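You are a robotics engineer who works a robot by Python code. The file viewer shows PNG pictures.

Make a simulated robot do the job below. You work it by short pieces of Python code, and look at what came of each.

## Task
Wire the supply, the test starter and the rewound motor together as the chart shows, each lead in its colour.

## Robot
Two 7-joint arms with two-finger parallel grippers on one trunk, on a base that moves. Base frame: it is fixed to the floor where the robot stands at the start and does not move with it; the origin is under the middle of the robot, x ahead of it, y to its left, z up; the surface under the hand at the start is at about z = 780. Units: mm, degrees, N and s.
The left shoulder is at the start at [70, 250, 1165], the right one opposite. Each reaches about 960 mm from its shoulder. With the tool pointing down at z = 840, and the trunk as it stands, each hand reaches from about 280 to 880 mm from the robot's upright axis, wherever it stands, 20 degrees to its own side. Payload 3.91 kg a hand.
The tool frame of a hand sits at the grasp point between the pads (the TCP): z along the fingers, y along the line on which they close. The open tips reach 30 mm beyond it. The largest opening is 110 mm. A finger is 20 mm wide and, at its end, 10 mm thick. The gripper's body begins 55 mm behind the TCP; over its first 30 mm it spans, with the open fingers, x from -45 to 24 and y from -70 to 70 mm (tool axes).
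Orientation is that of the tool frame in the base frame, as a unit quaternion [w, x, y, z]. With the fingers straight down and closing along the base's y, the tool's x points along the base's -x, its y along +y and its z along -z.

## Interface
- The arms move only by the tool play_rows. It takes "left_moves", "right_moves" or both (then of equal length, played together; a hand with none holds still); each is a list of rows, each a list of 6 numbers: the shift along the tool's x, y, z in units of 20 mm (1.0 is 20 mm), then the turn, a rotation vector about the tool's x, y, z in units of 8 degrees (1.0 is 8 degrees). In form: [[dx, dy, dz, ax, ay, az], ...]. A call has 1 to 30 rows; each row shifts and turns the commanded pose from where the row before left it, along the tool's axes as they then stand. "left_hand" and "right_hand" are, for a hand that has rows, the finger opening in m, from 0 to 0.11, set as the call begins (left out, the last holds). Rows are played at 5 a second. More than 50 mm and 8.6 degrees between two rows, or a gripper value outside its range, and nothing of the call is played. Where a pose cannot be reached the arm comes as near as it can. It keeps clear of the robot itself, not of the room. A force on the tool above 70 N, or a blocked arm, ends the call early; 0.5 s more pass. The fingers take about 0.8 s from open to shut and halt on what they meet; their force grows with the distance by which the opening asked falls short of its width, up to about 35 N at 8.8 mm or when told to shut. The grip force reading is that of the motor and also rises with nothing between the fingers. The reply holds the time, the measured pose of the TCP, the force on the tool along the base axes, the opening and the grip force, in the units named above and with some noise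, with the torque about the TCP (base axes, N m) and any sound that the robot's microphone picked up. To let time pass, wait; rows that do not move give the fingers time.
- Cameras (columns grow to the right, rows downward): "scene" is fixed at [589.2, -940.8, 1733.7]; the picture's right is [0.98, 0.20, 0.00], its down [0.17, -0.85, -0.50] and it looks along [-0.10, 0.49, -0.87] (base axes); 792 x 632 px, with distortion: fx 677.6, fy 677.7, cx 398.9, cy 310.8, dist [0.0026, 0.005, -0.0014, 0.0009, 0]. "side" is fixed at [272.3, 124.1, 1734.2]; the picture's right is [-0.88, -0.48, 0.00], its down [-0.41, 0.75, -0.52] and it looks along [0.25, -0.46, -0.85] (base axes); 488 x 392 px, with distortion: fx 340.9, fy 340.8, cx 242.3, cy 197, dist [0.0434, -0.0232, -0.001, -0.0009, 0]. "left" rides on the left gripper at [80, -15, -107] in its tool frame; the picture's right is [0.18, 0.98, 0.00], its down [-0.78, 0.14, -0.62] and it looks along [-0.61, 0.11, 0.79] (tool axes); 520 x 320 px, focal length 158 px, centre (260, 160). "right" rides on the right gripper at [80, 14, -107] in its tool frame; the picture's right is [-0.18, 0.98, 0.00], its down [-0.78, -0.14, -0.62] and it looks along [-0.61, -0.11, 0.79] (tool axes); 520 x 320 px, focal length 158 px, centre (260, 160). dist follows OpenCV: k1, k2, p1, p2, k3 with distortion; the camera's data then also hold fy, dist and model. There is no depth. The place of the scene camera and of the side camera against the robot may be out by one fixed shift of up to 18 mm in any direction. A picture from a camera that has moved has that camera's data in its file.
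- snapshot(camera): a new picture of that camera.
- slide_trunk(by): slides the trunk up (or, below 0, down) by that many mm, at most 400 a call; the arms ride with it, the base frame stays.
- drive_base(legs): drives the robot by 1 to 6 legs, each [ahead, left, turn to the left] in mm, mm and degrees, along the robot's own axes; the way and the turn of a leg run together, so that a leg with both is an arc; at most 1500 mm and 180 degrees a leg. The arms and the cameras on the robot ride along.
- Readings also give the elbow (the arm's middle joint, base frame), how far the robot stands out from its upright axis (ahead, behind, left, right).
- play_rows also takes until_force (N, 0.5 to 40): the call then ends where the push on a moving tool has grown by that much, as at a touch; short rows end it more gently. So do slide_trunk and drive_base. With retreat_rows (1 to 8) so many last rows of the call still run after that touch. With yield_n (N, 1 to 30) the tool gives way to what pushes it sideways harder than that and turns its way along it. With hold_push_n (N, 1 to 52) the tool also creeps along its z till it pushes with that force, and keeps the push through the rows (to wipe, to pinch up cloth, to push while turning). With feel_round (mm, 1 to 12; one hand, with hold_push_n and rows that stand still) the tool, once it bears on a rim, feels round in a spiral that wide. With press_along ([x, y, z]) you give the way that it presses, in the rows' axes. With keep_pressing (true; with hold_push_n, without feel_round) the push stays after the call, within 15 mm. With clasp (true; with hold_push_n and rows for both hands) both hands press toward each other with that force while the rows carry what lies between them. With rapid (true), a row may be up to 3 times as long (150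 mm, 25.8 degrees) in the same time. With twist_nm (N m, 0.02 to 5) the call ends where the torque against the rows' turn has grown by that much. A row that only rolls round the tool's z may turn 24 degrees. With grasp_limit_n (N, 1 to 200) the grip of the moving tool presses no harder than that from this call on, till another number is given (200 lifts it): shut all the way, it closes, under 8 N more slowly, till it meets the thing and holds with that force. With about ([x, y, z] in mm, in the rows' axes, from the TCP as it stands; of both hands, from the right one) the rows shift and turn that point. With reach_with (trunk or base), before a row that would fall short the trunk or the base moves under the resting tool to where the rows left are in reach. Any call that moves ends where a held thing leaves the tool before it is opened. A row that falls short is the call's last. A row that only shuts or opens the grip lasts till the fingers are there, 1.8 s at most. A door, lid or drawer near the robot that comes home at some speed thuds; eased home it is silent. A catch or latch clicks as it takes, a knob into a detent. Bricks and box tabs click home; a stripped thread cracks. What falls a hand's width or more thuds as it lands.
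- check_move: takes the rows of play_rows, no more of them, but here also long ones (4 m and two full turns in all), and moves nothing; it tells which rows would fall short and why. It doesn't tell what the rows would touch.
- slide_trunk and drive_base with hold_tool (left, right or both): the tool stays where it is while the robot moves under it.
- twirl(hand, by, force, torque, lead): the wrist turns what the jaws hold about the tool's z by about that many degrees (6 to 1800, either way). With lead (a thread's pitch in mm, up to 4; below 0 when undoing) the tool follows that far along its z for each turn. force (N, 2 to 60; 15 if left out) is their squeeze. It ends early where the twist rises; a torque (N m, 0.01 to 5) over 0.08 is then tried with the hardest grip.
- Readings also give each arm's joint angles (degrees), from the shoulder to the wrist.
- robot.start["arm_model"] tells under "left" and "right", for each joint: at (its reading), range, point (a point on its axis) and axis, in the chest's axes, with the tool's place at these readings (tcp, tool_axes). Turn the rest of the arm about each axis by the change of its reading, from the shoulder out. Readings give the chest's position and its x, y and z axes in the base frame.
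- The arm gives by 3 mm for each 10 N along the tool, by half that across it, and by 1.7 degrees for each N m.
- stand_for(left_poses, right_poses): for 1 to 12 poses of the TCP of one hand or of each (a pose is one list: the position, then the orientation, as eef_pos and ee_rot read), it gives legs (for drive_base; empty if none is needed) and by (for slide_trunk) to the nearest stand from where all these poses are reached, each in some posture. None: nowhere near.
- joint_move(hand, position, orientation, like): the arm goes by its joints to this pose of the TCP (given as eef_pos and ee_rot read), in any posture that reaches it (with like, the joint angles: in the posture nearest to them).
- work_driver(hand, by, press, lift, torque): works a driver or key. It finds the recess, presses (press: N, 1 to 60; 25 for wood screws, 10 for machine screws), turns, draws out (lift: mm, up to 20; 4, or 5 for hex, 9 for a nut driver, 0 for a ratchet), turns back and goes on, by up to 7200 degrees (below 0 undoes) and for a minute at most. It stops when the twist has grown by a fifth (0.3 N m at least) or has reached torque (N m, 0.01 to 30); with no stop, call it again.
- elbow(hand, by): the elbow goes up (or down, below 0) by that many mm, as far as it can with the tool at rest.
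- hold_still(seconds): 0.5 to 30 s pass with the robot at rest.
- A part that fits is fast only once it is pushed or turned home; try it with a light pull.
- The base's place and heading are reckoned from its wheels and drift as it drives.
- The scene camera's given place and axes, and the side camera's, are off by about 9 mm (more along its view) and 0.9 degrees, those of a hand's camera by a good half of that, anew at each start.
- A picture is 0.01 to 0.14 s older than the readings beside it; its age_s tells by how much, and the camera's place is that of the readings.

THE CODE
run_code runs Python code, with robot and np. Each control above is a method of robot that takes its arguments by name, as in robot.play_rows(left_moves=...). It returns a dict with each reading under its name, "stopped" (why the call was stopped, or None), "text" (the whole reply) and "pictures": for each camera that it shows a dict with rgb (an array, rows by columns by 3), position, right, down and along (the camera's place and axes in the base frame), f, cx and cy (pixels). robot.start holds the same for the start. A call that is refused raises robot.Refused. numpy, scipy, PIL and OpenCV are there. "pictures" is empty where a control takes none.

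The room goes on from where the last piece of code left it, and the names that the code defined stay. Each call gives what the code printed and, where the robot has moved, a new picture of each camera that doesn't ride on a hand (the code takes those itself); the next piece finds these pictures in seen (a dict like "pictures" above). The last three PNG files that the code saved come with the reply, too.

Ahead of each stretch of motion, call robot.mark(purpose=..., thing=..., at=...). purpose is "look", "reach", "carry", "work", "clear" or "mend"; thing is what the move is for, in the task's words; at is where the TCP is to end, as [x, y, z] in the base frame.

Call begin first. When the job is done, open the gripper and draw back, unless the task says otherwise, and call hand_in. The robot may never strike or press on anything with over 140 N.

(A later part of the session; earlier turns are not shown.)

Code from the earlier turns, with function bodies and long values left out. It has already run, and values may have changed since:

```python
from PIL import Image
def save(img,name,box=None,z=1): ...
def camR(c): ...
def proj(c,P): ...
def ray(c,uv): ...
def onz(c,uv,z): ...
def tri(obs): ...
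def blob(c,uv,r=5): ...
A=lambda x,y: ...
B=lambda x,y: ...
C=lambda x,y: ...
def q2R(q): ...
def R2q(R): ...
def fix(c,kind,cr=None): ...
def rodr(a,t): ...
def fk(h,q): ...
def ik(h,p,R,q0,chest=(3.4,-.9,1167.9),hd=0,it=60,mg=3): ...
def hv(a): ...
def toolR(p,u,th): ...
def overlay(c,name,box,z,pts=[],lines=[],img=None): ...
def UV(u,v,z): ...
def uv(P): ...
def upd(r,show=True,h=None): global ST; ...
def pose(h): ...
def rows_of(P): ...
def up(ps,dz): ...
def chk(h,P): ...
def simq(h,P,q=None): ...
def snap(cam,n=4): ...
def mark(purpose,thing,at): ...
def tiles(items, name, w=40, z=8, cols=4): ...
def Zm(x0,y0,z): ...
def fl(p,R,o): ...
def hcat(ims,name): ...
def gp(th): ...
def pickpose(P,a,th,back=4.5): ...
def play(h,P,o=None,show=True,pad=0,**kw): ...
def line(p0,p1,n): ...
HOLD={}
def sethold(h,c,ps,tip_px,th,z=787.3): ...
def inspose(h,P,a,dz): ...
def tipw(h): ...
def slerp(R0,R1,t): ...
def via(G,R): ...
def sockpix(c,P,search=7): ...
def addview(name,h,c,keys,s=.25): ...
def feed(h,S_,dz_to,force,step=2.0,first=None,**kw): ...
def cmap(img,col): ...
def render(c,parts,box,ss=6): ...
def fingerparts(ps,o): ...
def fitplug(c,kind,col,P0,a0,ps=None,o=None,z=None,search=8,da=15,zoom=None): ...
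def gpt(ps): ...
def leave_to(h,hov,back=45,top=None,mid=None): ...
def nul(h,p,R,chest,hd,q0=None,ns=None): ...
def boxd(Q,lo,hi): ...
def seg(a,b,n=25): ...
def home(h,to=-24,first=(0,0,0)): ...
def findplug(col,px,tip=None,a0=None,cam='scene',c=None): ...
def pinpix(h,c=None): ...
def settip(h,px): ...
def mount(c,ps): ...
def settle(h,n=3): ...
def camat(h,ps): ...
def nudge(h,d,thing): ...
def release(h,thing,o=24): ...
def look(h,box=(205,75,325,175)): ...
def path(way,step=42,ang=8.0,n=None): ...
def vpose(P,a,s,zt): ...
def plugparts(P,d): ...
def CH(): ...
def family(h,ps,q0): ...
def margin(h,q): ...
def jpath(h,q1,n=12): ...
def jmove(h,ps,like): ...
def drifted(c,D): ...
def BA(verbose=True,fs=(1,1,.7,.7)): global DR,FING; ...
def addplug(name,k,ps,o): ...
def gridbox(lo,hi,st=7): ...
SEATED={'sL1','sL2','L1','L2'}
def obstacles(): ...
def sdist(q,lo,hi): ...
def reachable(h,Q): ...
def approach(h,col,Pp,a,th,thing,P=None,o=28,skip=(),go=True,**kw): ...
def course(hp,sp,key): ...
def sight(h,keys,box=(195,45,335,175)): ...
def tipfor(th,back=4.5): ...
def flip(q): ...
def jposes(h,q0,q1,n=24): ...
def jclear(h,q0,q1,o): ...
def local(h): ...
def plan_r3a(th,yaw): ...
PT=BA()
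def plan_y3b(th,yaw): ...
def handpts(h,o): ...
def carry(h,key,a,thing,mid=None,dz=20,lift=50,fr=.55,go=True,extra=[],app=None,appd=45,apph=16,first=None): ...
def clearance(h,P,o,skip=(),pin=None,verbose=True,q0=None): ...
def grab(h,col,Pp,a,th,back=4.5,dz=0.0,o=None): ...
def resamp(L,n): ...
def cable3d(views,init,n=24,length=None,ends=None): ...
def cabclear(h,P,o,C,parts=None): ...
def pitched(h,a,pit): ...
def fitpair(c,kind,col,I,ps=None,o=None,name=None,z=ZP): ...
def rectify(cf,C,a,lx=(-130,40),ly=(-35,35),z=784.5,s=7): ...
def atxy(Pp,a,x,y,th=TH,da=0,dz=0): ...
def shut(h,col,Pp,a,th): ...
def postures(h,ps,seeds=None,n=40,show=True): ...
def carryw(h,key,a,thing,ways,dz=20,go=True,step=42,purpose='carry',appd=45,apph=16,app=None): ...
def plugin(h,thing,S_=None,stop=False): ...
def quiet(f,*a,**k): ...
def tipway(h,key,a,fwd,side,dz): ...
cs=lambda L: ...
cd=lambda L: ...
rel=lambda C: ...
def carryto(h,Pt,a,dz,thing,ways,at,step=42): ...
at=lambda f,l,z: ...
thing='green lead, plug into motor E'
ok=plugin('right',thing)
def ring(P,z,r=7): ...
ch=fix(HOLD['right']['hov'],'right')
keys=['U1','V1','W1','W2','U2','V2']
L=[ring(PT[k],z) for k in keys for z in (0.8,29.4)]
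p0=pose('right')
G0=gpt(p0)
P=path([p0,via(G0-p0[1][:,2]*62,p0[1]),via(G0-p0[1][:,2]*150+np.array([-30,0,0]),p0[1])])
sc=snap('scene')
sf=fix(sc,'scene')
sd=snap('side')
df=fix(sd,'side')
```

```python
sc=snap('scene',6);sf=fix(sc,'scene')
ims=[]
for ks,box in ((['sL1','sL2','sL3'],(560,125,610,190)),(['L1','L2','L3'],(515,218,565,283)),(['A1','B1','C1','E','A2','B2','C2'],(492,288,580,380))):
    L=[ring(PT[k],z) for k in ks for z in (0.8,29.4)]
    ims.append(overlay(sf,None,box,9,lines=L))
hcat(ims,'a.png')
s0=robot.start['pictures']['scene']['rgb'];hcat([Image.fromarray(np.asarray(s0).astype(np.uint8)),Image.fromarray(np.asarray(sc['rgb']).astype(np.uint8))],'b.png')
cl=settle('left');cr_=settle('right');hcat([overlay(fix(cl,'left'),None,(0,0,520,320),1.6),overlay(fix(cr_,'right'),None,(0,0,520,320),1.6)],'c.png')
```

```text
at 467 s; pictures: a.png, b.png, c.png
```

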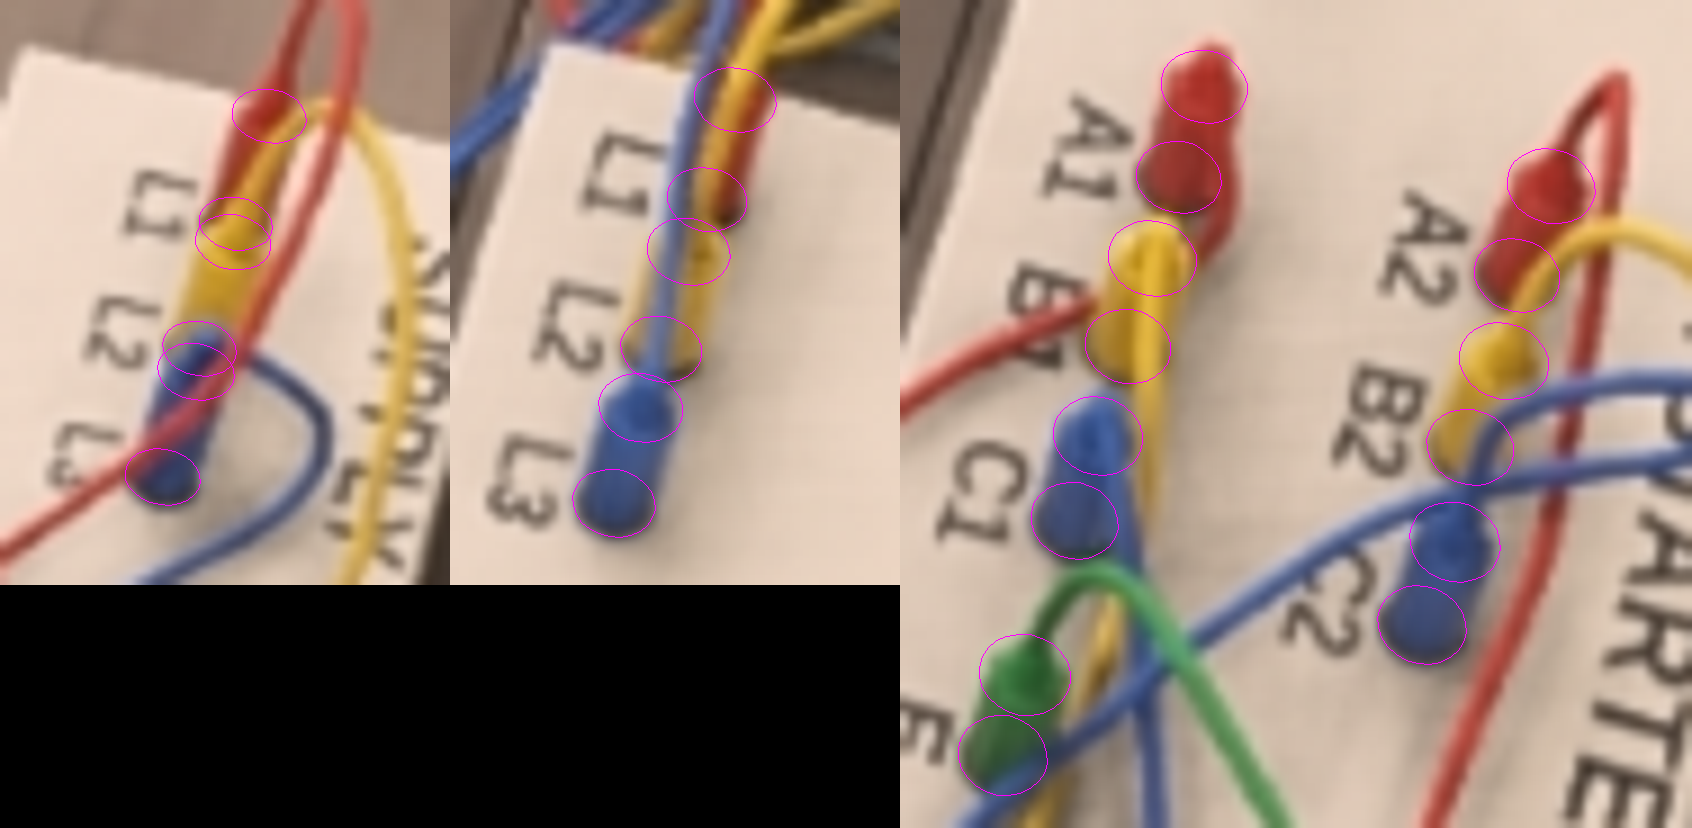

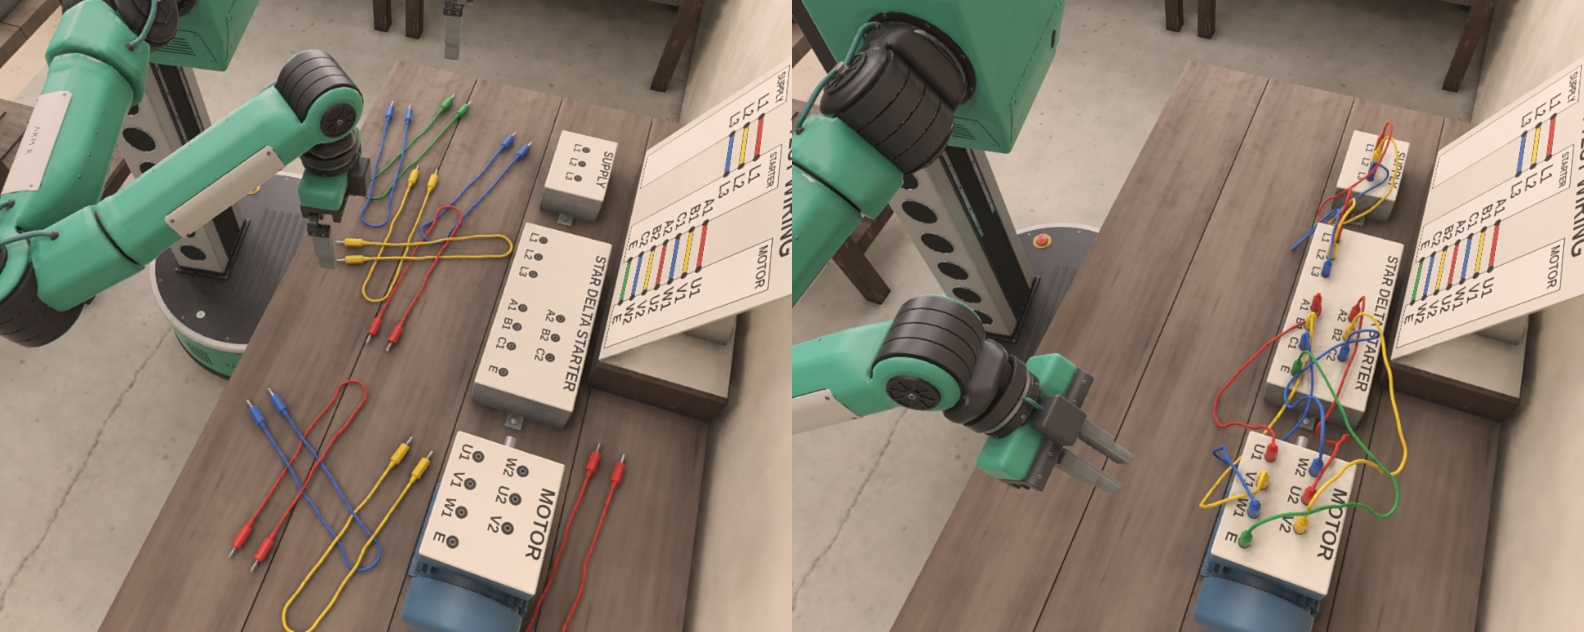

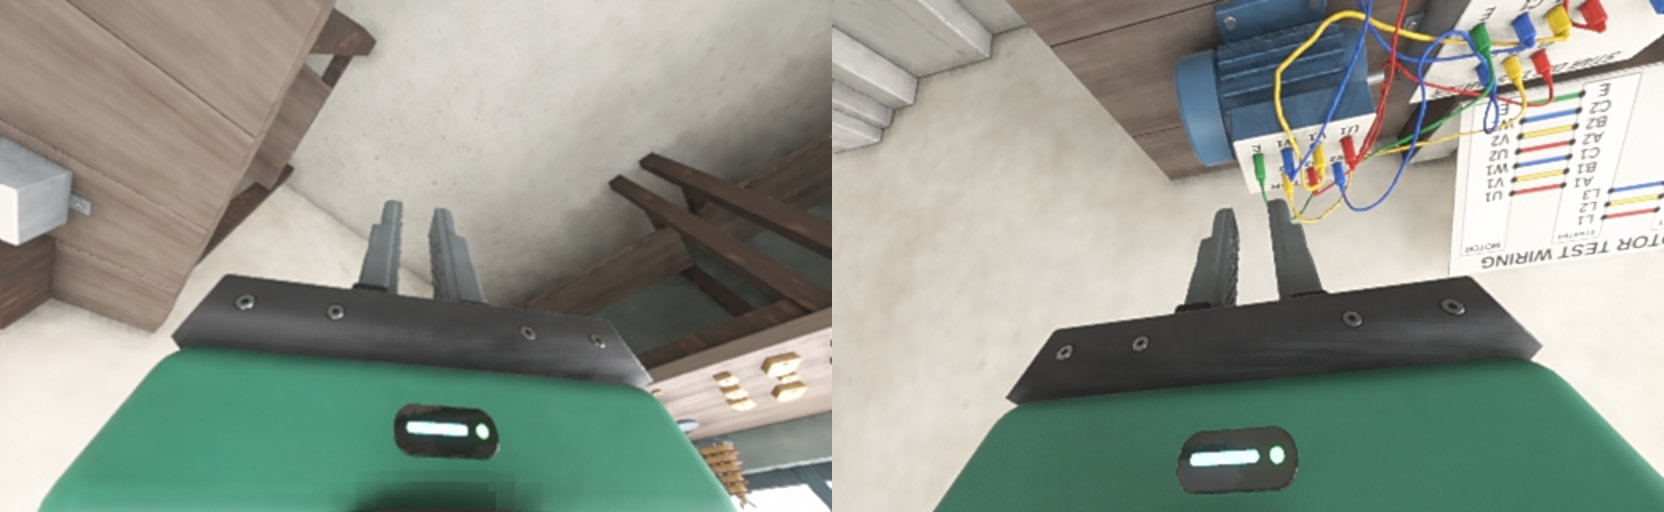

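Request:
hand_in()

```text
Handed in.
```

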